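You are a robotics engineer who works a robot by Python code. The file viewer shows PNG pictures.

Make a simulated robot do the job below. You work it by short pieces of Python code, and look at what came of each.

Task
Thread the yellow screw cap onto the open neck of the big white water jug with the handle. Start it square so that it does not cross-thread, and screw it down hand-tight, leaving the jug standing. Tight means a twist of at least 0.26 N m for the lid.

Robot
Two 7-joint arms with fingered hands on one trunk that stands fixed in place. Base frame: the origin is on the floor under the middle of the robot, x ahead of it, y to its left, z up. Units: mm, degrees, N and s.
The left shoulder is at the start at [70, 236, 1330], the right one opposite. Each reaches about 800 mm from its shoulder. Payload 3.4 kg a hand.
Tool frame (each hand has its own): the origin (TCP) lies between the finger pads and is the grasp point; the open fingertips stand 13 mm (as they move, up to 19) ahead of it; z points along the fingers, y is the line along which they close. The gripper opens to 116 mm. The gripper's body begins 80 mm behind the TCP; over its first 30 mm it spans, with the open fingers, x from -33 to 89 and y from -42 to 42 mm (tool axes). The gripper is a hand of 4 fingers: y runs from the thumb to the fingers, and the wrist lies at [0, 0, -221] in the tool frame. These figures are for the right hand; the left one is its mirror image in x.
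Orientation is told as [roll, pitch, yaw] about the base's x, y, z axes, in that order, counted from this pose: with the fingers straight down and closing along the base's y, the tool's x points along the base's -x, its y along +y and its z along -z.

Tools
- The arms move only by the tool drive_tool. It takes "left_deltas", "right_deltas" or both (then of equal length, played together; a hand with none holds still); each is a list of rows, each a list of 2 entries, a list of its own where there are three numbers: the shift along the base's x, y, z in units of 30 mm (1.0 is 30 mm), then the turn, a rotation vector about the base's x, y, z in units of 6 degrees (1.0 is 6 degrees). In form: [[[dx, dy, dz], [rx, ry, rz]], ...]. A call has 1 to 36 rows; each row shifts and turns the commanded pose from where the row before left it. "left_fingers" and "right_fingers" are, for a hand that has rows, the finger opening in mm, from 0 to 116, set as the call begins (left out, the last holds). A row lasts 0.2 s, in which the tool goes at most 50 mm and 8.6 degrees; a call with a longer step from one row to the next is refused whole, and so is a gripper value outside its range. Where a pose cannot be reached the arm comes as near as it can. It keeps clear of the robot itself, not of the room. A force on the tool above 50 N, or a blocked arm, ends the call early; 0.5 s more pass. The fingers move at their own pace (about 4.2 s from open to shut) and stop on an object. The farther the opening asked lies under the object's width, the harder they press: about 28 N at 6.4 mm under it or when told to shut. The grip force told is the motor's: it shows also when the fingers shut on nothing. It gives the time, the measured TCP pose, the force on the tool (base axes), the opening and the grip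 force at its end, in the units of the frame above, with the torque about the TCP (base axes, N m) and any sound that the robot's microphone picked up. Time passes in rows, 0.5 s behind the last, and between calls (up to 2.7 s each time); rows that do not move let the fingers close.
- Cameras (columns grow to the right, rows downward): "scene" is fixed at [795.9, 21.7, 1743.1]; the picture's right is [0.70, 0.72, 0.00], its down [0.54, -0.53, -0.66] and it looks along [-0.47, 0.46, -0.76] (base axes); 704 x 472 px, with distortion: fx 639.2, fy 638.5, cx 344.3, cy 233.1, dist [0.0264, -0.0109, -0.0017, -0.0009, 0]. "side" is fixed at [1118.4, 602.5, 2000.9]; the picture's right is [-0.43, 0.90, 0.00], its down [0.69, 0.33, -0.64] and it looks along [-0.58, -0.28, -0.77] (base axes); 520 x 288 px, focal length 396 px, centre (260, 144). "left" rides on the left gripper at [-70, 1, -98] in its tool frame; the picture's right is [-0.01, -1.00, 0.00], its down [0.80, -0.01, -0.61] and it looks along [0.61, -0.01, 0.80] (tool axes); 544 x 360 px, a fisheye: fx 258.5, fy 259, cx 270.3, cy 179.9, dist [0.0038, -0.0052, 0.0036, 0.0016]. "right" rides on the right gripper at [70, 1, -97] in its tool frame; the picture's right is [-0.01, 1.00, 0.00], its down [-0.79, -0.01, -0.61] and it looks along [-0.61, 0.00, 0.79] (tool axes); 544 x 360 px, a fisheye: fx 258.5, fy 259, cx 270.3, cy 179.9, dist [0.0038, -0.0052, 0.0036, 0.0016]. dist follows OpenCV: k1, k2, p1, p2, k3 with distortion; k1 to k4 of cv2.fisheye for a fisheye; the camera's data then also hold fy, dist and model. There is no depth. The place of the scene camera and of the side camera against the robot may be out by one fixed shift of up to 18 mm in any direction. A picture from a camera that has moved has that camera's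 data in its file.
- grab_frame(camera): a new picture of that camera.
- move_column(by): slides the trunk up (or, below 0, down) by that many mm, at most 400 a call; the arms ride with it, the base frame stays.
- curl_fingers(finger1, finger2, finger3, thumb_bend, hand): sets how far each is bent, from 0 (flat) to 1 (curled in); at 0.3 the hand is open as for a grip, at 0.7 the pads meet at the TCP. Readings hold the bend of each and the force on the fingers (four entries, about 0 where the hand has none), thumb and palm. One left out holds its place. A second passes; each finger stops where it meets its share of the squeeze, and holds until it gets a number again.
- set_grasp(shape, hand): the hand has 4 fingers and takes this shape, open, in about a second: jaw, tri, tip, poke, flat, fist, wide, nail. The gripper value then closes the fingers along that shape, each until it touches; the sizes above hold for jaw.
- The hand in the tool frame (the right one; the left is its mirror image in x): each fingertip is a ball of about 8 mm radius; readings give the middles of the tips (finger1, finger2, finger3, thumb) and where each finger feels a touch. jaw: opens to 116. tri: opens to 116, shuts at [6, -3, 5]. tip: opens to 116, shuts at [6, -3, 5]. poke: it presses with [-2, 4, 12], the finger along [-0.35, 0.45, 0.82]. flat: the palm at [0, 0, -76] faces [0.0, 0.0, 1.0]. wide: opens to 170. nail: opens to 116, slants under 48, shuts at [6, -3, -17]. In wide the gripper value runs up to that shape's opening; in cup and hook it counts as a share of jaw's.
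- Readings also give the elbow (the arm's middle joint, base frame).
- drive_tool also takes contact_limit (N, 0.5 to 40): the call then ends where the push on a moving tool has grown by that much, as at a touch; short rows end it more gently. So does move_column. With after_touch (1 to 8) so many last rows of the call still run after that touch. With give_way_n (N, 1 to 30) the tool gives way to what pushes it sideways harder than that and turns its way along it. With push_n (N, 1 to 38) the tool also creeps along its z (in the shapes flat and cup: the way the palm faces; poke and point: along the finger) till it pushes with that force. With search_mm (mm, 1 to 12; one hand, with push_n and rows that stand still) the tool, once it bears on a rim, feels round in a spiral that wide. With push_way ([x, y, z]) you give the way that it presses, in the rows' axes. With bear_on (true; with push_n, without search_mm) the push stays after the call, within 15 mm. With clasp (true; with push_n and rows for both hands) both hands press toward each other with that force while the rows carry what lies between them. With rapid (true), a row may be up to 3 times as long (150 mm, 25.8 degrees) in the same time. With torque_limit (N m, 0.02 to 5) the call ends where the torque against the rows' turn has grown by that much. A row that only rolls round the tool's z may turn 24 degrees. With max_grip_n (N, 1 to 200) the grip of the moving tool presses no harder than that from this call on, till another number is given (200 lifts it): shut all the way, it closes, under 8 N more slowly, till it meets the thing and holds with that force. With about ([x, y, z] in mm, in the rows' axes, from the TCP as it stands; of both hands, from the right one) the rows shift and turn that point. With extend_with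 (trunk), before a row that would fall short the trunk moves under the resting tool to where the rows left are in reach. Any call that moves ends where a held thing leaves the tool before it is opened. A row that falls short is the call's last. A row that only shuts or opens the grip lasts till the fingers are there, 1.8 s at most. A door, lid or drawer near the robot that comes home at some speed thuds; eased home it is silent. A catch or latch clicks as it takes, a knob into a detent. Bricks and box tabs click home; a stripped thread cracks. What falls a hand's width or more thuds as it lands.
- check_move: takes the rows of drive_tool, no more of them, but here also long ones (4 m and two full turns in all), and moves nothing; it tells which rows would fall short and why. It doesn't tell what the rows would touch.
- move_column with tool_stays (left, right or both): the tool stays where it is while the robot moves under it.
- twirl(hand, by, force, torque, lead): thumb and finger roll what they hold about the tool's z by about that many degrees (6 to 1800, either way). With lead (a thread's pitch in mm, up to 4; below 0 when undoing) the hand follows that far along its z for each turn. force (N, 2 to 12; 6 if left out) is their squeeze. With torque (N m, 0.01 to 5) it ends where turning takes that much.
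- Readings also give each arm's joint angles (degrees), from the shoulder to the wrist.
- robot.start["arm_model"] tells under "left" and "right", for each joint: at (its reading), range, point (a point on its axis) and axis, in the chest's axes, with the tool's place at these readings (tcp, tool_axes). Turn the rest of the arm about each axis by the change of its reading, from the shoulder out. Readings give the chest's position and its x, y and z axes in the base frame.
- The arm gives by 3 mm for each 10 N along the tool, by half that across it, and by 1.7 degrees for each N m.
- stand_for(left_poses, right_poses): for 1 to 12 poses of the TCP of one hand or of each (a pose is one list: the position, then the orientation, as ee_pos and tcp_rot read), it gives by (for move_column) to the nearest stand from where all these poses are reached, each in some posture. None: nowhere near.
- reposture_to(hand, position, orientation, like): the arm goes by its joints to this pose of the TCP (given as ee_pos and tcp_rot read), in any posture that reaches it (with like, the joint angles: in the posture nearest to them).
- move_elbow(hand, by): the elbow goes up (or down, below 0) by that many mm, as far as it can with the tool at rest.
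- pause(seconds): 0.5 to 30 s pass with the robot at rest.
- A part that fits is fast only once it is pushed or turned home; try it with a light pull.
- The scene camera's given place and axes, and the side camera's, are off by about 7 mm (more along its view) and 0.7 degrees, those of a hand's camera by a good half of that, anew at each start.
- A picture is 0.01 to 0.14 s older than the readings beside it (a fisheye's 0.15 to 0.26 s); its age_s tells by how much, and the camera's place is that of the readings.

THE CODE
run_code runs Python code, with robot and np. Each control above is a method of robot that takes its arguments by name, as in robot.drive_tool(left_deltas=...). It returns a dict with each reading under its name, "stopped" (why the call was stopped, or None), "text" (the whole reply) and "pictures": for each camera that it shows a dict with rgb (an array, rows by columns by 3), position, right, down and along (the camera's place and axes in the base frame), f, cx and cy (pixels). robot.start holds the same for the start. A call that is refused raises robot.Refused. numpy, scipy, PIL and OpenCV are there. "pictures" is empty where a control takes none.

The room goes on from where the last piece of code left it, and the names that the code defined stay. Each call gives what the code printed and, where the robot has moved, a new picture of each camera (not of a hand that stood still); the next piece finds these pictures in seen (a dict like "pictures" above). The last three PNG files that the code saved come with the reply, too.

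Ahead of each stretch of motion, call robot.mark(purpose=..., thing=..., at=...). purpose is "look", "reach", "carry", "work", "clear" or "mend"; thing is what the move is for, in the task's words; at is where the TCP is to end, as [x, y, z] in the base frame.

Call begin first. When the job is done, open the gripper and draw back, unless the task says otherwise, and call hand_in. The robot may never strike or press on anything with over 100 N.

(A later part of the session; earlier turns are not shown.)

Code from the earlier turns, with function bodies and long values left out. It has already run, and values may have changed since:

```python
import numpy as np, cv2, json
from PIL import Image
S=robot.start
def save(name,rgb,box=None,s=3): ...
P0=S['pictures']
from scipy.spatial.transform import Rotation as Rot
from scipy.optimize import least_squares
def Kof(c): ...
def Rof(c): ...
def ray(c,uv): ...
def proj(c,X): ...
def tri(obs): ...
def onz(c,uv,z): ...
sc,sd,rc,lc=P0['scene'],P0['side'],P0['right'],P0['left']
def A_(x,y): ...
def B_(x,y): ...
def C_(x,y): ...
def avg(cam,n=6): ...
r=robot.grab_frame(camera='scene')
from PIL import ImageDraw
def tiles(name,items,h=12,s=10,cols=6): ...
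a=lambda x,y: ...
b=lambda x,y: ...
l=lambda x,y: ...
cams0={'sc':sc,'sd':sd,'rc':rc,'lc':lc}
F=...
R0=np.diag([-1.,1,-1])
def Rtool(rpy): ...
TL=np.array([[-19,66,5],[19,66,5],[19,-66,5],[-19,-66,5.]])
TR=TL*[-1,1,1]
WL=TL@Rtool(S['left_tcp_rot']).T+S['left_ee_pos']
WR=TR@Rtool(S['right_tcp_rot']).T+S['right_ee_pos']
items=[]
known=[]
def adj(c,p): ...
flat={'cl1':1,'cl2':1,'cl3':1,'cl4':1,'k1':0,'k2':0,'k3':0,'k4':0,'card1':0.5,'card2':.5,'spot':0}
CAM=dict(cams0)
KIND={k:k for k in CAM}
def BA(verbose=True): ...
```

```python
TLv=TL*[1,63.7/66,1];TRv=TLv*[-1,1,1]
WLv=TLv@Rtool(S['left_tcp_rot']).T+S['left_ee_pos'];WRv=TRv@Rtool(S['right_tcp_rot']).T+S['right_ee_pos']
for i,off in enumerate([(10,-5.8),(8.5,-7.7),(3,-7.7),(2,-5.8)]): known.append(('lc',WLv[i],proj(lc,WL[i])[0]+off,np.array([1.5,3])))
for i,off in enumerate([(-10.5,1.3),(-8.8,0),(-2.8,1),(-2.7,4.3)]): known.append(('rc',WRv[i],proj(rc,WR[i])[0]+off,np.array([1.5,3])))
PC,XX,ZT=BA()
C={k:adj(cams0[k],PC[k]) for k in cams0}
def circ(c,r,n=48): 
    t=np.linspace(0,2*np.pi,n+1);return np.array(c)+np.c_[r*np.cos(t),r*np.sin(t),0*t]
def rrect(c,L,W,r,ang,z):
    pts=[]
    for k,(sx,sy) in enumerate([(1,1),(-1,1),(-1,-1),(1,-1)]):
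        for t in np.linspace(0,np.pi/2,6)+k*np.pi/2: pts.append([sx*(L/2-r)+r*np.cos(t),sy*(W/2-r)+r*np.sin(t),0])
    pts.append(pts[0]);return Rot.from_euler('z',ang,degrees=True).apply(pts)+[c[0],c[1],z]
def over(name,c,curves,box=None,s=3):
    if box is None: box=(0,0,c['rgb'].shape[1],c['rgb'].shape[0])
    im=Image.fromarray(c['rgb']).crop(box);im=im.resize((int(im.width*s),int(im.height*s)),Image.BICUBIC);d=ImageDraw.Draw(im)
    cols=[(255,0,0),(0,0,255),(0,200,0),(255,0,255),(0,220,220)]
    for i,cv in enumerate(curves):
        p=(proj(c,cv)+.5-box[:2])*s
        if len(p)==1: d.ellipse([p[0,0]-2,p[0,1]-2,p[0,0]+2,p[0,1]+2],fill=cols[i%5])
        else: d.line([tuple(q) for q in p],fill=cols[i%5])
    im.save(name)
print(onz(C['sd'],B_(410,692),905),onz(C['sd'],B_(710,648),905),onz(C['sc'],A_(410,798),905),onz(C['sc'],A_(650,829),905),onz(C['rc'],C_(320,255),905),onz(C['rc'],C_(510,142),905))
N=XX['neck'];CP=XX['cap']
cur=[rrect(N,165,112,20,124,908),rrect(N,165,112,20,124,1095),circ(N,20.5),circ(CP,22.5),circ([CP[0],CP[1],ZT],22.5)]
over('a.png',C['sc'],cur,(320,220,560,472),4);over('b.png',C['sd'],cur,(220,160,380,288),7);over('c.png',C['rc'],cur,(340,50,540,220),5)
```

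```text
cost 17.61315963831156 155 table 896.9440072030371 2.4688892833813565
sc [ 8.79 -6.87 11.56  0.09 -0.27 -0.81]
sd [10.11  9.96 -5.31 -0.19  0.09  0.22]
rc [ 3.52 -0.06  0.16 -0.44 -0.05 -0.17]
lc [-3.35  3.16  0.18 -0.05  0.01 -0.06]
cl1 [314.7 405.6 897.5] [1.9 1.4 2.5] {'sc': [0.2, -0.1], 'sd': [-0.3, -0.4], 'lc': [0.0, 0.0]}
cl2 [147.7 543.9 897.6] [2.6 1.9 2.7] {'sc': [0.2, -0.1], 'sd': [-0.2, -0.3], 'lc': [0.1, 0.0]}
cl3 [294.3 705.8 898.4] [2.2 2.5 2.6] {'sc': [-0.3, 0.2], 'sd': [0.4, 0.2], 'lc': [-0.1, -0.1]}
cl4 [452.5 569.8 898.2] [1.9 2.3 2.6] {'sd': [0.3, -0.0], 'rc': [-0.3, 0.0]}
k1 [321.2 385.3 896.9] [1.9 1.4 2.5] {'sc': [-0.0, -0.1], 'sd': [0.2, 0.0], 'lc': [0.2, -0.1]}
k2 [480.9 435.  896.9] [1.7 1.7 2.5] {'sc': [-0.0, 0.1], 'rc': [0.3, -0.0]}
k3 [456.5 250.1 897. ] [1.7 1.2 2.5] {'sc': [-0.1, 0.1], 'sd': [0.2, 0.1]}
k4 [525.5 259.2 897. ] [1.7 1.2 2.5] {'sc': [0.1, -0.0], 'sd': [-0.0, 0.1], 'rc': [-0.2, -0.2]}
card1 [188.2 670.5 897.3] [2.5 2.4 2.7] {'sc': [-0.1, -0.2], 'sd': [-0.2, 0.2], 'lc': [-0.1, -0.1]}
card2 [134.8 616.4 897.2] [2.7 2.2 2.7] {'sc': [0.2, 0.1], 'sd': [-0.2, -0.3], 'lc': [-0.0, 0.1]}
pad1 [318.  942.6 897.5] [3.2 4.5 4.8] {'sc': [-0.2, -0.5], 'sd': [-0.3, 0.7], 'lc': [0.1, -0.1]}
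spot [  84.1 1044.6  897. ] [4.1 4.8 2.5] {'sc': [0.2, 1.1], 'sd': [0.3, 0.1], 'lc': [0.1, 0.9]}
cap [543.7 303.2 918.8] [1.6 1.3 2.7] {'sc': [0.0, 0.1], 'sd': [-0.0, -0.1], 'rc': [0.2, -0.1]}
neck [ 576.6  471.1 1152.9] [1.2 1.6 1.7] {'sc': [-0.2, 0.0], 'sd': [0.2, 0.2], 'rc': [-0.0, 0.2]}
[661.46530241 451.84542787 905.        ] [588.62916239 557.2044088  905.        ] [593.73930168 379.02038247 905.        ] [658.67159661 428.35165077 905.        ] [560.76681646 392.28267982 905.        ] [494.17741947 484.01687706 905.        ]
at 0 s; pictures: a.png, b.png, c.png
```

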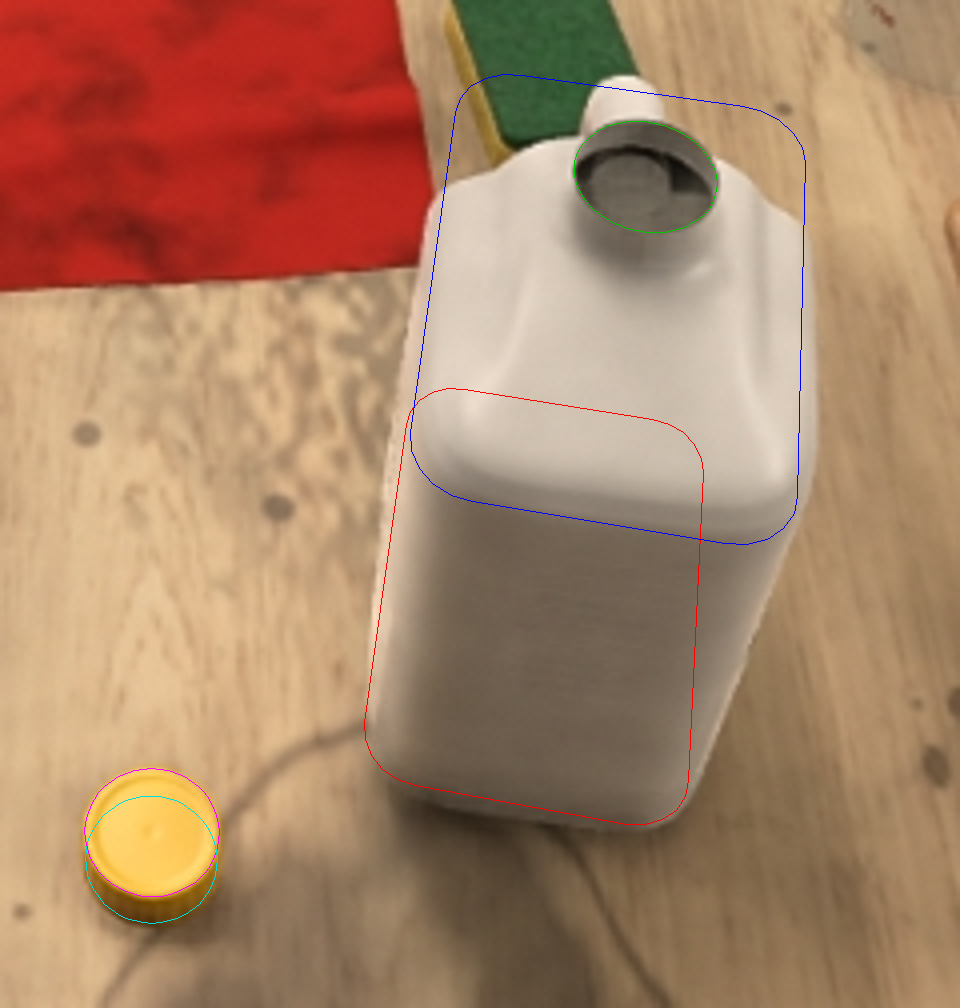

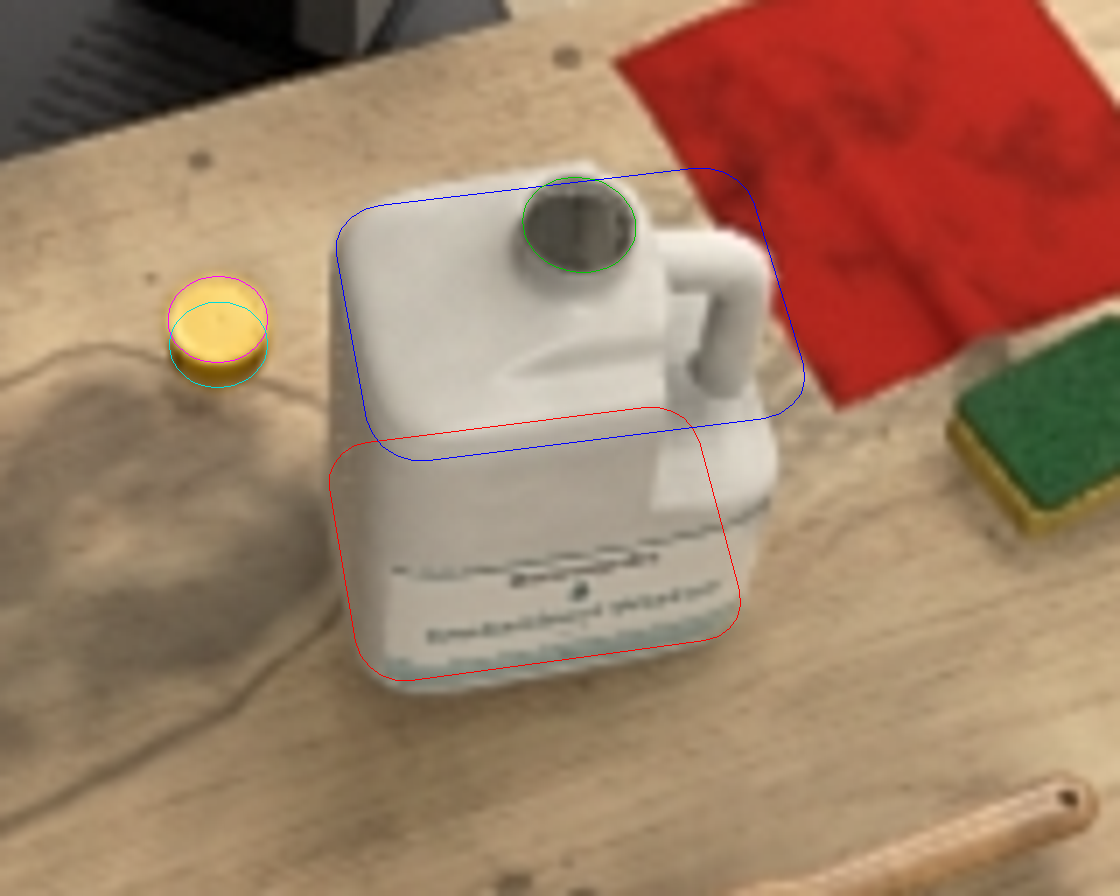

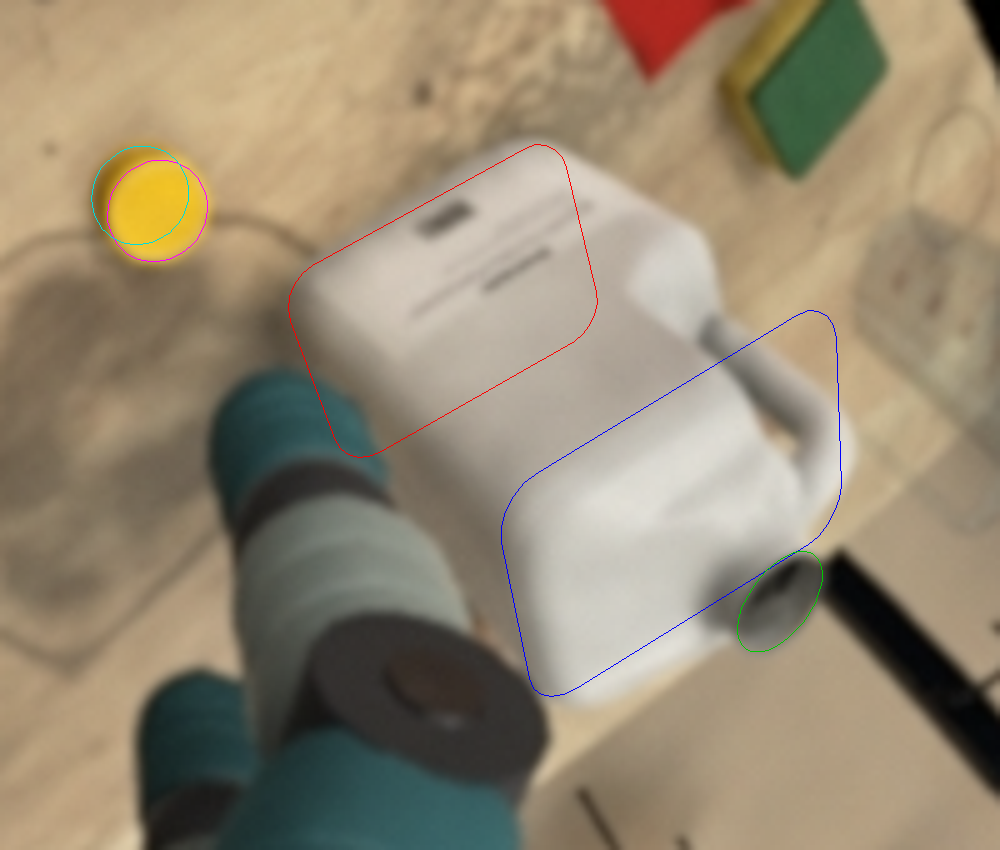

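```python
AM=S['arm_model']
def fk(h,q,chest,axes=None):
    m=AM[h];R=np.eye(3);t=np.zeros(3);pts=[]
    for i in range(7):
        p=R@np.array(m['point'][i])+t;ax=R@np.array(m['axis'][i]);pts.append(p)
        Q=Rot.from_rotvec(ax/np.linalg.norm(ax)*np.radians(q[i]-m['at'][i])).as_matrix()
        R=Q@R;t=Q@(t-p)+p
    A=np.array(S['chest axes']).T
    return A@(R@np.array(m['tcp'])+t)+chest,A@R@np.array(m['tool_axes']).T,np.array(pts)@A.T+chest
def ik(h,pos,R,q0,chest):
    lo,hi=np.array(AM[h]['range']).T
    def f(q):
        p,Rr,_=fk(h,q,chest);return np.r_[p-pos,5*np.degrees(Rot.from_matrix(Rr@R.T).as_rotvec()),.03*(q-q0)]
    o=least_squares(f,np.clip(q0,lo+.01,hi-.01),bounds=(lo,hi));return o.x,np.abs(o.fun[:6]).max()
ch=np.array(S['chest position']);q=np.array(S['left_joint angles'])
print(fk('left',q,ch)[0])
way=[([269.6,375.1,1307.2],0),([520,290,1100],150),([544,303,915],180),([530,300,1100],200),([540,380,1200],230),([577,471,1180],250),([577,471,1145],250)]
for (p0,y0),(p1,y1) in zip(way[:-1],way[1:]):
    for s in np.linspace(0,1,12)[1:]:
        q,e=ik('left',np.array(p0)*(1-s)+np.array(p1)*s,Rtool([0,0,y0*(1-s)+y1*s]),q,ch)
    print(p1,y1,q.round(0),round(e,2),fk('left',q,ch)[2][3].round(0))
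def rows_of(way):
    return [[((np.array(p1)-p0)/30).tolist(),[0,0,(y1-y0)/6]] for (p0,y0),(p1,y1) in zip(way[:-1],way[1:])]
print(robot.check_move(left_deltas=rows_of(way+[([577,471,1145],100),([577,471,1145],-60)]))['text'])
print(robot.stand_for(left_poses=[[544,303,912,0,0,180],[577,471,1190,0,0,-110],[577,471,1140,0,0,0]])['text'])
print(robot.stand_for(left_poses=[[577,471,1145,0,0,0]],right_poses=[[550,380,1085,0,-78,52]])['text'])
```

```text
[ 267.78361022  372.32704998 1308.89565486]
[520, 290, 1100] 150 [-49. 147.  24.  89. -48.  58.  83.] 0.01 [ 265.  375. 1465.]
[544, 303, 915] 180 [-66. 147.  19.  88. -54.  34. 114.] 38.96 [ 295.  377. 1400.]
[530, 300, 1100] 200 [-51. 145.  27.  85. -50.  61. 132.] 0.0 [ 268.  380. 1455.]
[540, 380, 1200] 230 [-42. 143.  22.  72. -43.  75. 146.] 0.0 [ 241.  392. 1478.]
[577, 471, 1180] 250 [-61. 146.  23.  39. -37.  83. 146.] 0.01 [ 286.  381. 1418.]
[577, 471, 1145] 250 [-64. 145.  23.  41. -37.  78. 147.] 0.0 [ 287.  385. 1407.]
left hand would fall short: row 2, 3 (row 2: joint 1, 2 at its end (1 is at the shoulder); short by 85.0 mm and 14.0 degrees; another posture of the arm reaches the last pose; with extend_with the robot looks for a place from which the rows are in reach)
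left fingertips at the last pose, as now bent (base frame): [[643.0, 487.0, 1141.0], [624.0, 519.0, 1141.0], [510.0, 453.0, 1141.0], [529.0, 420.0, 1141.0]]
by: None
by: None
at 0 s; pictures: scene, side
```

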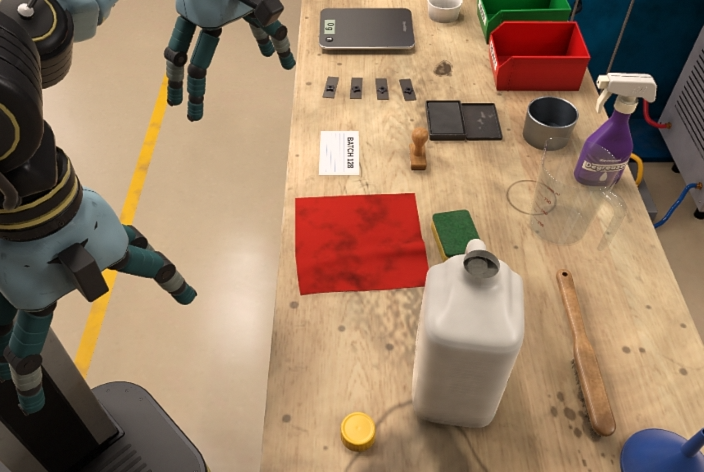

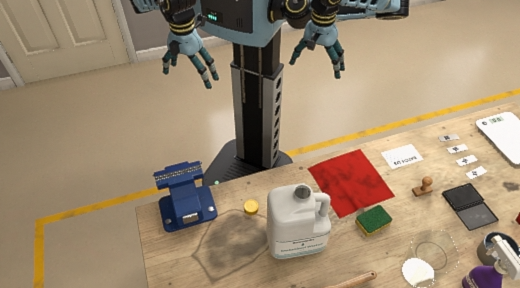

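```python
for p in ([544,303,912,0,0,180],[544,303,912,0,0,0],[577,471,1190,0,0,-110],[577,471,1175,0,0,-110],[577,471,1145,0,0,-110],[577,471,1140,0,0,0],[560,460,1145,0,0,0]):
    print(p,robot.stand_for(left_poses=[p])['text'])
for p in ([550,380,1085,0,-78,52],[550,380,1085,0,-90,52],[540,370,1085,0,-80,52],[530,355,1085,0,-80,52]):
    print('R',p,robot.stand_for(right_poses=[p])['text'])
q0=np.array(S['left_joint angles'])
for j4 in (2,10,15,20,25,30,40):
    qq=q0.copy();qq[3]=j4;pts=fk('left',qq,ch)[2];print(j4,np.linalg.norm(pts[5]-pts[1]).round(1))
for seed in ([65,40,-80,55,-90,70,100],[55,35,-50,55,-70,80,100],[45,20,-20,55,-30,90,100]):
    q=np.array(seed,float)
    print('seed',seed)
    for p,y in [([535,295,1080],180),([544,303,912],180),([530,300,1100],200),([540,380,1200],230),([577,471,1180],250),([577,471,1145],250)]:
        for _ in range(3): q,e=ik('left',np.array(p),Rtool([0,0,y]),q,ch)
        pts=fk('left',q,ch)[2]
        print(p,y,q.round(0),round(e,2),pts[3].round(0),np.linalg.norm(pts[5]-pts[1]).round(1))
```

```text
[544, 303, 912, 0, 0, 180] by: -200.0
[544, 303, 912, 0, 0, 0] by: -200.0
[577, 471, 1190, 0, 0, -110] by: None
[577, 471, 1175, 0, 0, -110] by: None
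[577, 471, 1145, 0, 0, -110] by: None
[577, 471, 1140, 0, 0, 0] by: None
[560, 460, 1145, 0, 0, 0] by: 0.0
R [550, 380, 1085, 0, -78, 52] by: None
R [550, 380, 1085, 0, -90, 52] by: None
R [540, 370, 1085, 0, -80, 52] by: None
R [530, 355, 1085, 0, -80, 52] by: -200.0
2 577.9
10 579.8
15 579.5
20 578.2
25 575.7
30 572.2
40 561.9
seed [65, 40, -80, 55, -90, 70, 100]
[535, 295, 1080] 180 [ 79.  51. -80.  83. -97.  91. 122.] 0.0 [ 262.  430. 1299.] 469.6
[544, 303, 912] 180 [  65.   42.  -85.   65. -102.   71.  115.] 0.0 [ 273.  396. 1237.] 517.4
[530, 300, 1100] 200 [ 80.  52. -78.  85. -96.  94. 142.] 0.0 [ 257.  435. 1304.] 464.5
[540, 380, 1200] 230 [ 91.  54. -74.  72. -95. 106. 158.] 0.0 [ 253.  441. 1340.] 500.1
[577, 471, 1180] 250 [  93.   45.  -77.   39. -100.  101.  153.] 0.0 [ 284.  408. 1348.] 563.6
[577, 471, 1145] 250 [  89.   46.  -77.   41. -100.   97.  154.] 0.0 [ 280.  414. 1332.] 560.2
seed [55, 35, -50, 55, -70, 80, 100]
[535, 295, 1080] 180 [  68.   49.  -63.   83. -105.   98.  120.] 0.0 [ 261.  424. 1267.] 469.5
[544, 303, 912] 180 [  56.   40.  -69.   65. -112.   77.  113.] 0.0 [ 263.  392. 1211.] 517.4
[530, 300, 1100] 200 [  69.   50.  -61.   85. -105.  101.  140.] 0.0 [ 258.  428. 1272.] 464.5
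[540, 380, 1200] 230 [  80.   51.  -57.   72. -104.  112.  156.] 0.0 [ 260.  434. 1313.] 500.1
[577, 471, 1180] 250 [  87.   43.  -61.   39. -113.  105.  152.] 0.0 [ 288.  404. 1334.] 563.6
[577, 471, 1145] 250 [  83.   44.  -61.   41. -112.  102.  153.] 0.0 [ 283.  409. 1316.] 560.2
seed [45, 20, -20, 55, -30, 90, 100]
[535, 295, 1080] 180 [  62.   46.  -54.   83. -111.  102.  119.] 0.0 [ 261.  416. 1249.] 469.5
[544, 303, 912] 180 [  51.   38.  -60.   65. -118.   81.  111.] 0.0 [ 258.  386. 1197.] 517.4
[530, 300, 1100] 200 [  63.   47.  -52.   85. -110.  105.  139.] 0.0 [ 259.  420. 1252.] 464.5
[540, 380, 1200] 230 [  76.   49.  -50.   72. -109.  115.  156.] 0.0 [ 264.  428. 1302.] 500.1
[577, 471, 1180] 250 [  85.   42.  -54.   39. -118.  107.  151.] 0.0 [ 290.  401. 1328.] 563.6
[577, 471, 1145] 250 [  80.   43.  -54.   41. -117.  103.  152.] 0.0 [ 285.  406. 1310.] 560.2
at 0 s; pictures: scene, side
```

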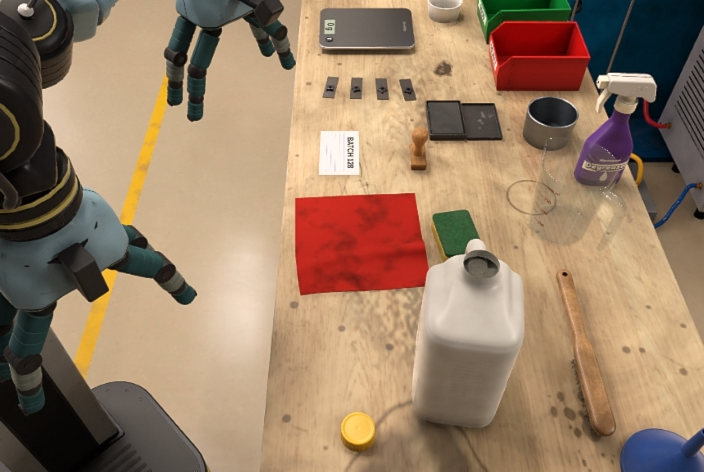

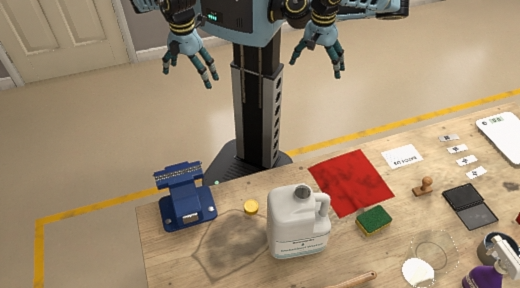

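```python
for tgt,yaw in (([535,292,1060],190),([530,290,1030],200)):
    q=np.array([76,50,-82,80,-97,88,130.])
    for _ in range(3): q,e=ik('left',np.array(tgt),Rtool([0,0,yaw]),q,ch)
    print(tgt,yaw,q.round(1))
    for s in np.linspace(0,1,11):
        p,R,pts=fk('left',q0*(1-s)+q*s,ch);print(round(s,1),p.round(0),R[:,2].round(2),'cam',(p+R@[-89,0,-98]).round(0),'elb',pts[3].round(0))
print('handle',tri([(C['sc'],A_(625,82)),(C['sd'],B_(745,250)),(C['rc'],C_(840,445))]))
for w in ([([269.6,375.1,1307.2],0),([300,330,1150],60),([520,290,1060],170),([544,303,918],190)],
          [([269.6,375.1,1307.2],0),([535,292,1060],190),([544,303,918],190)]):
    print(robot.check_move(left_deltas=rows_of(w))['text'])
```

```text
[535, 292, 1060] 190 [ 77.9  50.4 -81.1  82.9 -97.6  88.6 131.9]
0.0 [ 268.  372. 1309.] [ 0.  0. -1.] cam [ 357.  372. 1407.] elb [  23.  498. 1398.]
0.1 [ 300.  375. 1293.] [ 0.02 -0.09 -1.  ] cam [ 381.  415. 1390.] elb [  45.  505. 1378.]
0.2 [ 332.  375. 1274.] [ 0.04 -0.16 -0.99] cam [ 396.  448. 1364.] elb [  68.  509. 1360.]
0.3 [ 364.  372. 1251.] [ 0.04 -0.21 -0.98] cam [ 404.  469. 1332.] elb [  92.  509. 1344.]
0.4 [ 395.  365. 1225.] [ 0.03 -0.24 -0.97] cam [ 407.  474. 1300.] elb [ 118.  506. 1330.]
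0.5 [ 424.  355. 1197.] [ 0.02 -0.25 -0.97] cam [ 406.  464. 1270.] elb [ 143.  500. 1318.]
0.6 [ 450.  343. 1168.] [ 0.01 -0.24 -0.97] cam [ 406.  442. 1244.] elb [ 169.  491. 1308.]
0.7 [ 474.  329. 1139.] [-0.01 -0.21 -0.98] cam [ 409.  408. 1222.] elb [ 194.  479. 1301.]
0.8 [ 496.  315. 1110.] [-0.01 -0.16 -0.99] cam [ 416.  367. 1202.] elb [ 218.  464. 1296.]
0.9 [ 516.  302. 1083.] [-0.01 -0.09 -1.  ] cam [ 429.  322. 1181.] elb [ 241.  447. 1293.]
1.0 [ 535.  292. 1060.] [-0.  0. -1.] cam [ 447.  277. 1158.] elb [ 263.  428. 1293.]
[530, 290, 1030] 200 [ 74.7  50.5 -82.   83.3 -99.2  85.1 142.5]
0.0 [ 268.  372. 1309.] [ 0.  0. -1.] cam [ 357.  372. 1407.] elb [  23.  498. 1398.]
0.1 [ 301.  375. 1291.] [ 0.02 -0.09 -1.  ] cam [ 382.  416. 1388.] elb [  45.  505. 1378.]
0.2 [ 334.  375. 1270.] [ 0.03 -0.16 -0.99] cam [ 396.  451. 1359.] elb [  68.  509. 1360.]
0.3 [ 367.  371. 1245.] [ 0.04 -0.21 -0.98] cam [ 402.  470. 1325.] elb [  93.  509. 1344.]
0.4 [ 397.  364. 1216.] [ 0.03 -0.24 -0.97] cam [ 402.  474. 1290.] elb [ 118.  506. 1328.]
0.5 [ 426.  354. 1185.] [ 0.02 -0.25 -0.97] cam [ 400.  461. 1258.] elb [ 143.  500. 1315.]
0.6 [ 452.  342. 1153.] [ 0.01 -0.24 -0.97] cam [ 399.  435. 1230.] elb [ 168.  491. 1304.]
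0.7 [ 474.  328. 1120.] [-0.01 -0.21 -0.98] cam [ 402.  397. 1206.] elb [ 193.  479. 1296.]
0.8 [ 495.  314. 1087.] [-0.01 -0.16 -0.99] cam [ 410.  353. 1182.] elb [ 217.  464. 1289.]
0.9 [ 513.  301. 1057.] [-0.01 -0.09 -1.  ] cam [ 425.  305. 1156.] elb [ 239.  447. 1284.]
1.0 [ 530.  290. 1030.] [-0.  0. -1.] cam [ 446.  260. 1128.] elb [ 260.  428. 1282.]
handle (array([ 534.5,  524.9, 1112.9]), [1.5, 0.4, 1.7])
every row is in reach
left fingertips at the last pose, as now bent (base frame): [[536.0, 234.0, 914.0], [573.0, 240.0, 914.0], [550.0, 370.0, 914.0], [513.0, 364.0, 914.0]]
left hand would fall short: row 2 (row 2: joint 1, 2 at its end (1 is at the shoulder); short by 88.0 mm and 0.0 degrees; another posture of the arm reaches the last pose; with extend_with the robot looks for a place from which the rows are in reach)
left fingertips at the last pose, as now bent (base frame): [[536.0, 234.0, 914.0], [573.0, 240.0, 914.0], [550.0, 370.0, 914.0], [513.0, 364.0, 914.0]]
at 0 s; pictures: scene, side
```

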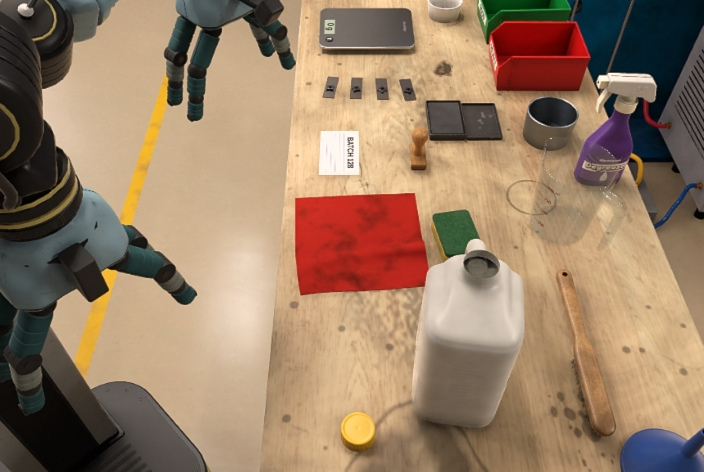

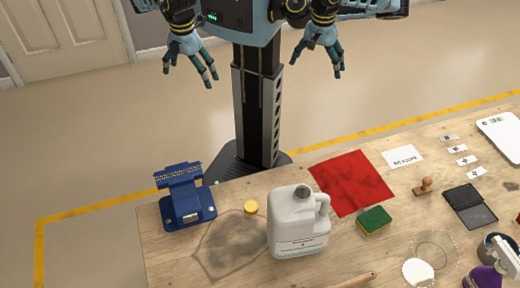

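```python
tgt=[518,288,1075];yaw=200
q=np.array([78,52,-82,85,-96,90,140.])
for _ in range(3): q,e=ik('left',np.array(tgt),Rtool([0,0,yaw]),q,ch)
print(q.round(1))
def show(r,h='left'):
    print('stopped:',r['stopped'])
    print('\n'.join(x for x in r['text'].split('\n') if not x.startswith('right' if h=='left' else 'left') and not x.startswith('chest axes')))
robot.mark(purpose='reach',thing='yellow screw cap',at=[544,303,919])
r=robot.reposture_to(hand='left',position=tgt,orientation=[0,0,yaw-360],like=q.round(1).tolist())
show(r)
```

```text
[ 79.2  53.5 -81.   89.  -96.4  90.1 145. ]
stopped: None
t: 4.3
left_ee_pos: [517.4, 287.8, 1074.7]
left_tcp_rot: [0.1, 0.1, -160.0]
left_contact_force: [0.3, 0.2, 0.1]
left_wrist_torque: [0.01, 0.0, 0.02]
left_opening: 115.9
left_finger_force: 0.1
left_shape: jaw
left_bend: [0.3, 0.3, 0.3, 0.3]
left_finger forces: [0.0, 0.0, 0.0, 0.1, 0.0, 0.0]
left_fingertips: [[-18.9, 66.4, 4.3], [18.1, 65.7, 5.0], [19.4, -65.9, 5.0], [-19.9, -65.3, 4.9]]
left_joint angles: [78.3, 54.0, -79.4, 90.4, -97.0, 91.0, 145.7]
left_elbow: [249.1, 441.9, 1296.7]
trunk travel left (down, up): [-836.0, 104.0]
chest position: [5.6, 2.2, 1328.9]
at 4 s; pictures: scene, left, side
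```

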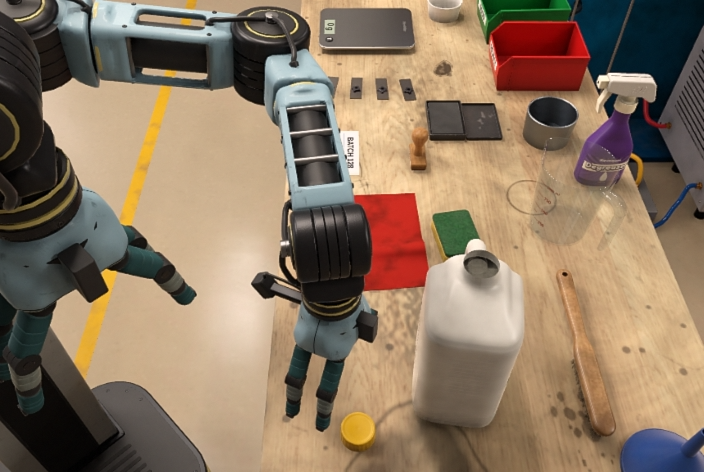

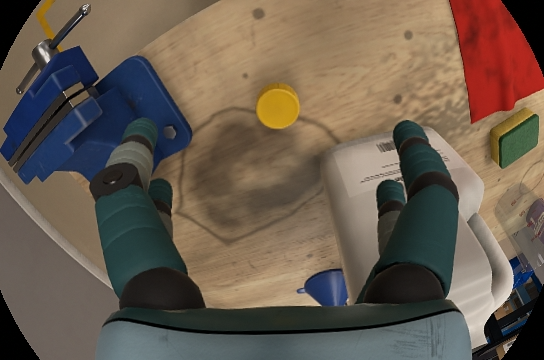

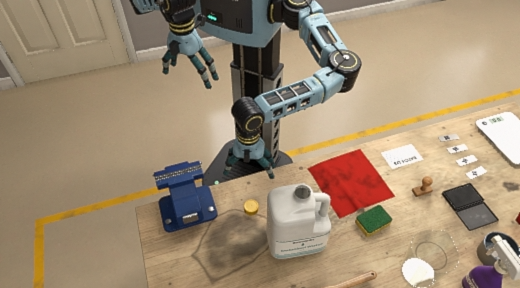

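```python
L1=seen['left'];SC1=seen['scene'];SD1=seen['side'];r1=r
CAM['l1']=L1;KIND['l1']='lc'
c=adj(L1,PC['lc'])
def blob(c,uv,h=7):
    g=c['rgb'].astype(float).mean(2)
    for _ in range(3):
        x,y=int(round(uv[0])),int(round(uv[1]));p=g[y-h:y+h+1,x-h:x+h+1]
        bg=np.median(np.r_[p[0],p[-1],p[:,0],p[:,-1]]);w=np.clip(bg-p-.35*(bg-p.min()),0,None)
        yy,xx=np.mgrid[-h:h+1,-h:h+1];uv=(x+(w*xx).sum()/w.sum(),y+(w*yy).sum()/w.sum())
    return uv
items=[]
for n in('k2','k3','k4','cl4','cap'):
    uv=proj(c,XX[n])[0];u2=blob(c,uv,{'k3':9,'k2':7,'k4':5}[n]) if n[0]=='k' else uv
    print(n,uv,u2);items.append((n,c,u2))
    if n[0]=='k':F[n]['l1']=u2
F['k5']={'sc':blob(sc,a(683,657),6),'l1':blob(c,(408,35),7)};flat['k5']=0
for n in('k1','k2','k3','k4'): print(n,F[n]['sc'],blob(sc,F[n]['sc'],7));F[n]['sc']=blob(sc,F[n]['sc'],7)
PC,XX,ZT=BA()
c=adj(L1,PC['lc']);CP=XX['cap']
over('a.png',c,[circ(CP,23),circ([CP[0],CP[1],ZT],23),[CP]],(240,70,320,140),12)
Rl=Rtool(r['left_tcp_rot']);p=np.array(r['left_ee_pos'])
over('b.png',adj(SC1,PC['sc']),[[p,p+Rl@[0,0,-221]],[L1['position']],TL@Rl.T+p],(220,180,460,472),4)
over('c.png',adj(SD1,PC['sd']),[[p,p+Rl@[0,0,-221]],[L1['position']],TL@Rl.T+p],(200,80,340,220),7)
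```

```text
k2 [399.63961082  94.81656929] (np.float64(397.19491219629543), np.float64(98.65624248255953))
Traceback (most recent call last):
  File "code10", line 14, in <module>
    uv=proj(c,XX[n])[0];u2=blob(c,uv,{'k3':9,'k2':7,'k4':5}[n]) if n[0]=='k' else uv
                           ~~~~^^^^^^^^^^^^^^^^^^^^^^^^^^^^^^^^
  File "code10", line 9, in blob
    bg=np.median(np.r_[p[0],p[-1],p[:,0],p[:,-1]]);w=np.clip(bg-p-.35*(bg-p.min()),0,None)
                       ~^^^
IndexError: index 0 is out of bounds for axis 0 with size 0
at 4 s; pictures: none, as the robot has not moved
```

```python
for n,uv,h in(('k2',(398,99),7),('k3',(258,14),9),('k4',(246,76),5)):
    F[n]['l1']=blob(c,uv,h);print(n,proj(c,XX[n])[0],F[n]['l1'])
print('cap',proj(c,XX['cap']))
F['k5']={'sc':blob(sc,a(683,657),6),'l1':blob(c,(408,35),7)};flat['k5']=0
for n in('k1','k2','k3','k4'): print(n,F[n]['sc'],blob(sc,F[n]['sc'],7));F[n]['sc']=blob(sc,F[n]['sc'],7)
print({k:v for k,v in L1.items() if k!='rgb'})
L1b=robot.grab_frame(camera='left')['pictures']['left'];print({k:v for k,v in L1b.items() if k!='rgb'})
for n,uv,h in(('k2',(398,99),7),('k3',(258,14),9),('k4',(246,76),5)): print(blob(L1b,uv,h))
PC,XX,ZT=BA()
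c=adj(L1,PC['lc']);CP=XX['cap']
over('a.png',c,[circ(CP,23),circ([CP[0],CP[1],ZT],23),[CP]],(240,70,320,140),12)
Rl=Rtool(r['left_tcp_rot']);p=np.array(r['left_ee_pos'])
over('b.png',adj(SC1,PC['sc']),[[p,p+Rl@[0,0,-221]],[L1['position']],TL@Rl.T+p],(220,180,460,472),4)
over('c.png',adj(SD1,PC['sd']),[[p,p+Rl@[0,0,-221]],[L1['position']],TL@Rl.T+p],(200,80,340,220),7)
```

```text
k2 [399.63961082  94.81656929] (np.float64(397.19491219629543), np.float64(98.65624248255953))
k3 [260.25323412   7.91119076] (np.float64(258.14879710269895), np.float64(13.318409933603519))
k4 [246.46799347  70.41741386] (np.float64(244.9540470410982), np.float64(75.37674730057755))
cap [[279.23525796 104.84358681]]
k1 (293.5, 304.0) (np.float64(293.6963967957242), np.float64(304.58668182723375))
k2 (388.75, 346.25) (np.float64(388.8835103317692), np.float64(346.5969375154359))
k3 (286.0, 417.5) (np.float64(285.7678722803052), np.float64(418.10698643684657))
k4 (324.75, 447.25) (np.float64(324.9781001916233), np.float64(447.4979468929647))
{'position': array([ 453.1,  263.1, 1173. ]), 'right': array([-3.500e-01,  9.368e-01, -5.000e-04]), 'down': array([0.7455, 0.2789, 0.6054]), 'along': array([ 0.5672,  0.2116, -0.7959]), 'f': 258.5, 'cx': 270.3, 'cy': 179.9, 'fy': 259.0, 'dist': array([ 0.0038, -0.0052,  0.0036,  0.0016]), 'model': 'fisheye', 'age_s': 0.194}
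{'position': array([ 453.1,  263.1, 1173. ]), 'right': array([-3.500e-01,  9.368e-01, -5.000e-04]), 'down': array([0.7455, 0.2789, 0.6054]), 'along': array([ 0.5672,  0.2116, -0.7959]), 'f': 258.5, 'cx': 270.3, 'cy': 179.9, 'fy': 259.0, 'dist': array([ 0.0038, -0.0052,  0.0036,  0.0016]), 'model': 'fisheye', 'age_s': 0.194}
(np.float64(397.1913939991108), np.float64(98.6460388603838))
(np.float64(258.13413077078155), np.float64(13.326322155769102))
(np.float64(244.9394561313494), np.float64(75.36634171369933))
cost 21.38848288317579 166 table 897.4510032732228 1.9176455034371502
sc [ 7.7  -9.73  9.99  0.34 -0.44 -0.66]
sd [15.45  6.19 -7.42  0.05  0.39  0.15]
rc [ 3.52 -0.68  0.12 -0.01 -0.05 -0.18]
lc [-3.27  3.77 -0.71 -0.49 -0.05 -0.1 ]
cl1 [318.5 405.  898.2] [0.9 0.8 2.1] {'sc': [0.2, 0.0], 'sd': [-0.4, -0.4], 'lc': [-0.0, 0.1]}
cl2 [152.1 542.8 898.1] [1.5 1.3 2.2] {'sc': [0.2, -0.1], 'sd': [-0.2, -0.4], 'lc': [0.1, 0.0]}
cl3 [298.1 705.  899. ] [1.4 1.7 2.2] {'sc': [-0.3, 0.2], 'sd': [0.4, 0.2], 'lc': [-0.1, -0.0]}
cl4 [455.7 569.4 898.7] [1.3 1.6 2.1] {'sd': [0.2, -0.0], 'rc': [-0.3, 0.0]}
k1 [325.4 384.6 897.4] [0.9 0.8 1.9] {'sc': [-0.1, -0.4], 'sd': [0.1, 0.1], 'lc': [0.2, -0.3]}
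k2 [484.4 434.6 897.4] [0.7 1.  1.9] {'sc': [-0.2, 0.2], 'rc': [0.1, 0.0], 'l1': [0.1, 0.1]}
k3 [460.3 249.5 897.5] [0.6 0.5 1.9] {'sc': [0.2, -0.0], 'sd': [0.1, 0.2], 'l1': [-0.1, -0.2]}
k4 [529.  259.1 897.5] [0.7 0.5 1.9] {'sc': [0.1, 0.0], 'sd': [0.0, 0.2], 'rc': [-0.2, -0.1], 'l1': [0.1, -0.1]}
card1 [192.3 669.3 897.7] [1.6 1.7 2.2] {'sc': [-0.1, -0.2], 'sd': [-0.2, 0.1], 'lc': [-0.1, -0.1]}
card2 [139.2 615.1 897.7] [1.6 1.6 2.2] {'sc': [0.2, 0.0], 'sd': [-0.2, -0.3], 'lc': [-0.0, 0.1]}
pad1 [321.8 941.2 898.6] [2.7 3.9 4.4] {'sc': [-0.2, -0.5], 'sd': [-0.3, 0.8], 'lc': [0.0, -0.1]}
spot [  89.  1041.8  897.5] [3.2 3.6 1.9] {'sc': [0.1, 1.1], 'sd': [0.2, 0.0], 'lc': [-0.0, 0.9]}
cap [546.8 303.1 919.8] [0.9 0.8 2.3] {'sc': [0.0, 0.2], 'sd': [0.0, -0.1], 'rc': [0.2, -0.1]}
neck [ 578.1  471.5 1153.7] [1.  1.4 1.4] {'sc': [-0.2, 0.0], 'sd': [0.1, 0.2], 'rc': [0.1, 0.1]}
k5 [410.3 406.8 897.5] [0.7 0.8 1.9] {'sc': [-0.0, 0.0], 'l1': [0.0, 0.0]}
at 4 s; pictures: a.png, b.png, c.png
```

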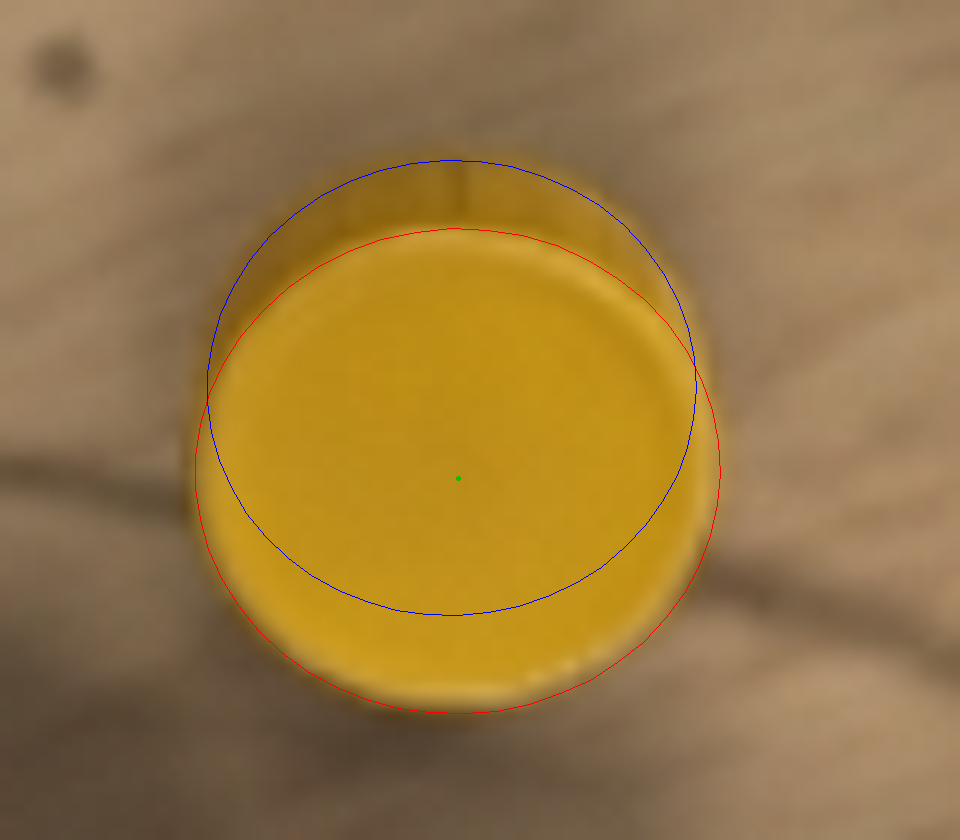

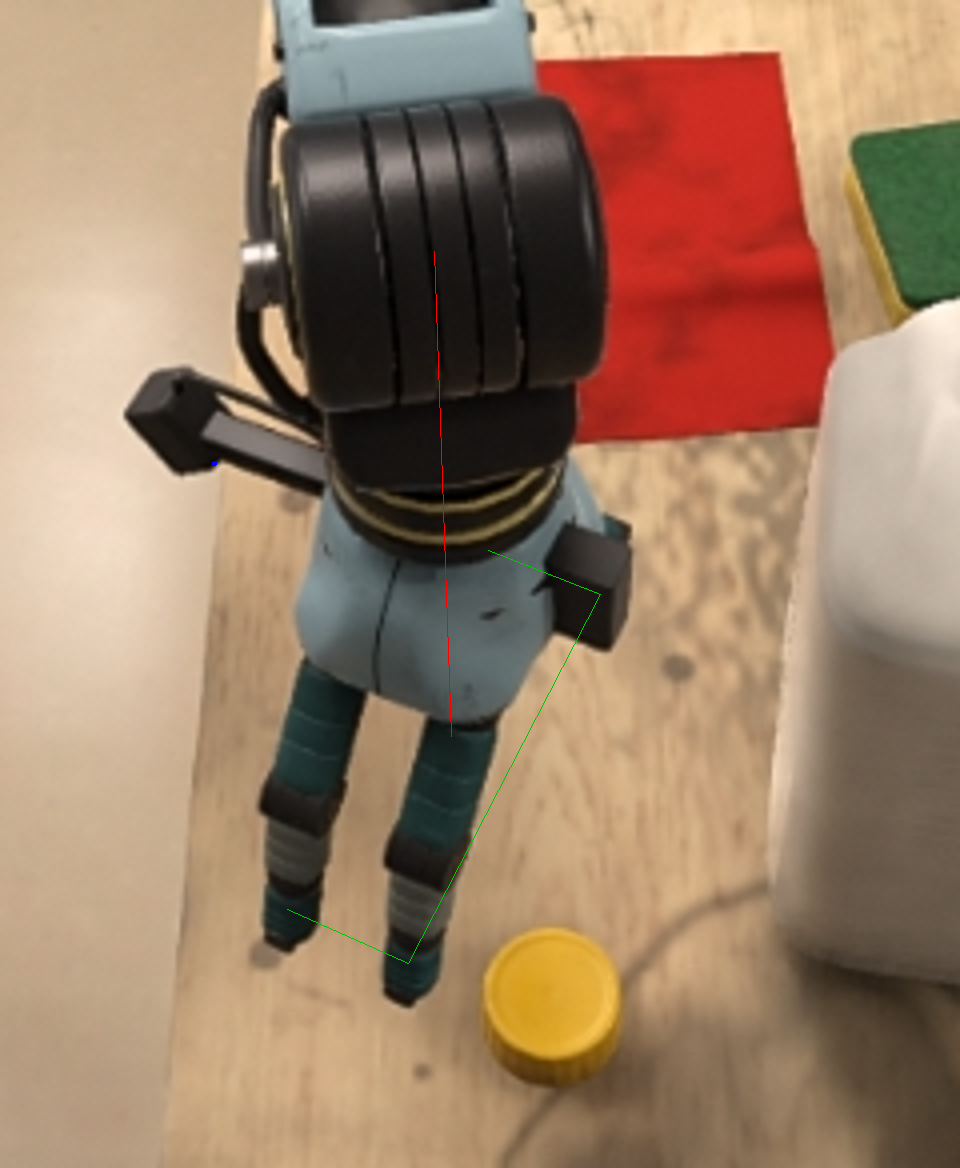

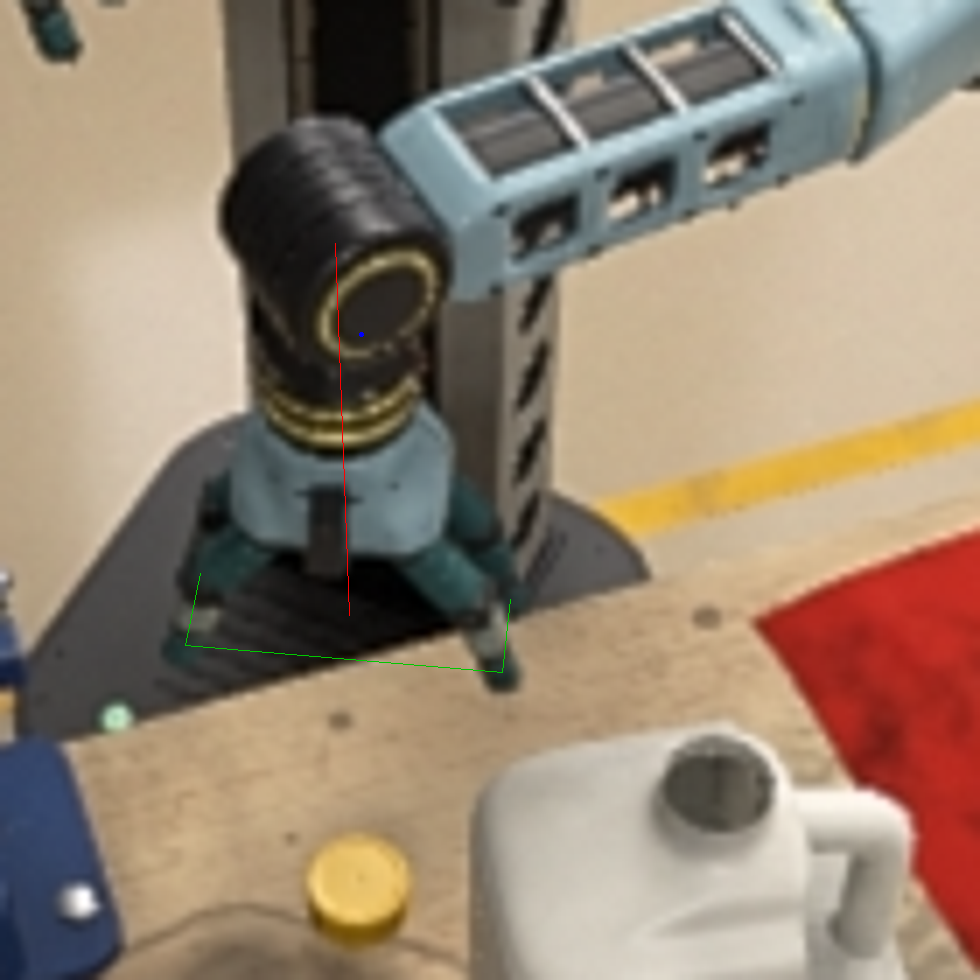

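```python
F['cap']['l1']=(240+458/12-.5,70+472/12-.5)
PC,XX,ZT=BA(False);print(XX['cap'],ZT)
def ease(n):
    t=np.linspace(0,1,n+1);return t*t*(3-2*t)
def mkrows(pts,Rs):
    return [[((pts[i+1]-pts[i])/30).tolist(),(np.degrees(Rot.from_matrix(Rs[i+1]@Rs[i].T).as_rotvec())/6).tolist()] for i in range(len(pts)-1)]
def line(r,pos,rpy,n,lead=1.0):
    p0=np.array(r['left_ee_pos']);Ra=Rtool(r['left_tcp_rot']);rv=Rot.from_matrix(Rtool(rpy)@Ra.T).as_rotvec();s=ease(n)
    sl=1-(1-s)**lead;d=np.array(pos)-p0
    return mkrows([p0+d*[u,u,v] for u,v in zip(sl,s)],[Rot.from_rotvec(rv*u).as_matrix()@Ra for u in sl])
g=[XX['cap'][0],XX['cap'][1],921.5]
robot.mark(purpose='reach',thing='yellow screw cap',at=[round(float(v),1) for v in g])
r=robot.drive_tool(left_deltas=line(r,g,[0,0,210],12,lead=1.8),left_fingers=54);show(r)
```

```text
[546.5004358  303.12303609 919.27273755] 897.4935400917866
stopped: None
t: 7.3
left_ee_pos: [547.8, 302.8, 922.2]
left_tcp_rot: [-0.1, -0.3, -150.1]
left_contact_force: [0.4, 0.1, 0.0]
left_wrist_torque: [0.01, 0.04, 0.03]
left_opening: 53.8
left_finger_force: 0.1
left_shape: jaw
left_bend: [0.52, 0.52, 0.51, 0.51]
left_finger forces: [0.0, 0.0, 0.0, 0.0, 0.0, 0.0]
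left_fingertips: [[-18.4, 34.3, 4.3], [19.4, 34.9, 5.3], [18.8, -35.3, 5.0], [-19.3, -34.8, 4.2]]
left_joint angles: [65.0, 42.5, -83.2, 66.9, -103.0, 73.6, 145.0]
left_elbow: [272.0, 401.0, 1236.4]
left joints allow a turn about the tool's z of: [310.0, -30.0]
trunk travel left (down, up): [-836.0, 104.0]
chest position: [5.9, 2.1, 1328.9]
at 7 s; pictures: scene, left, side
```

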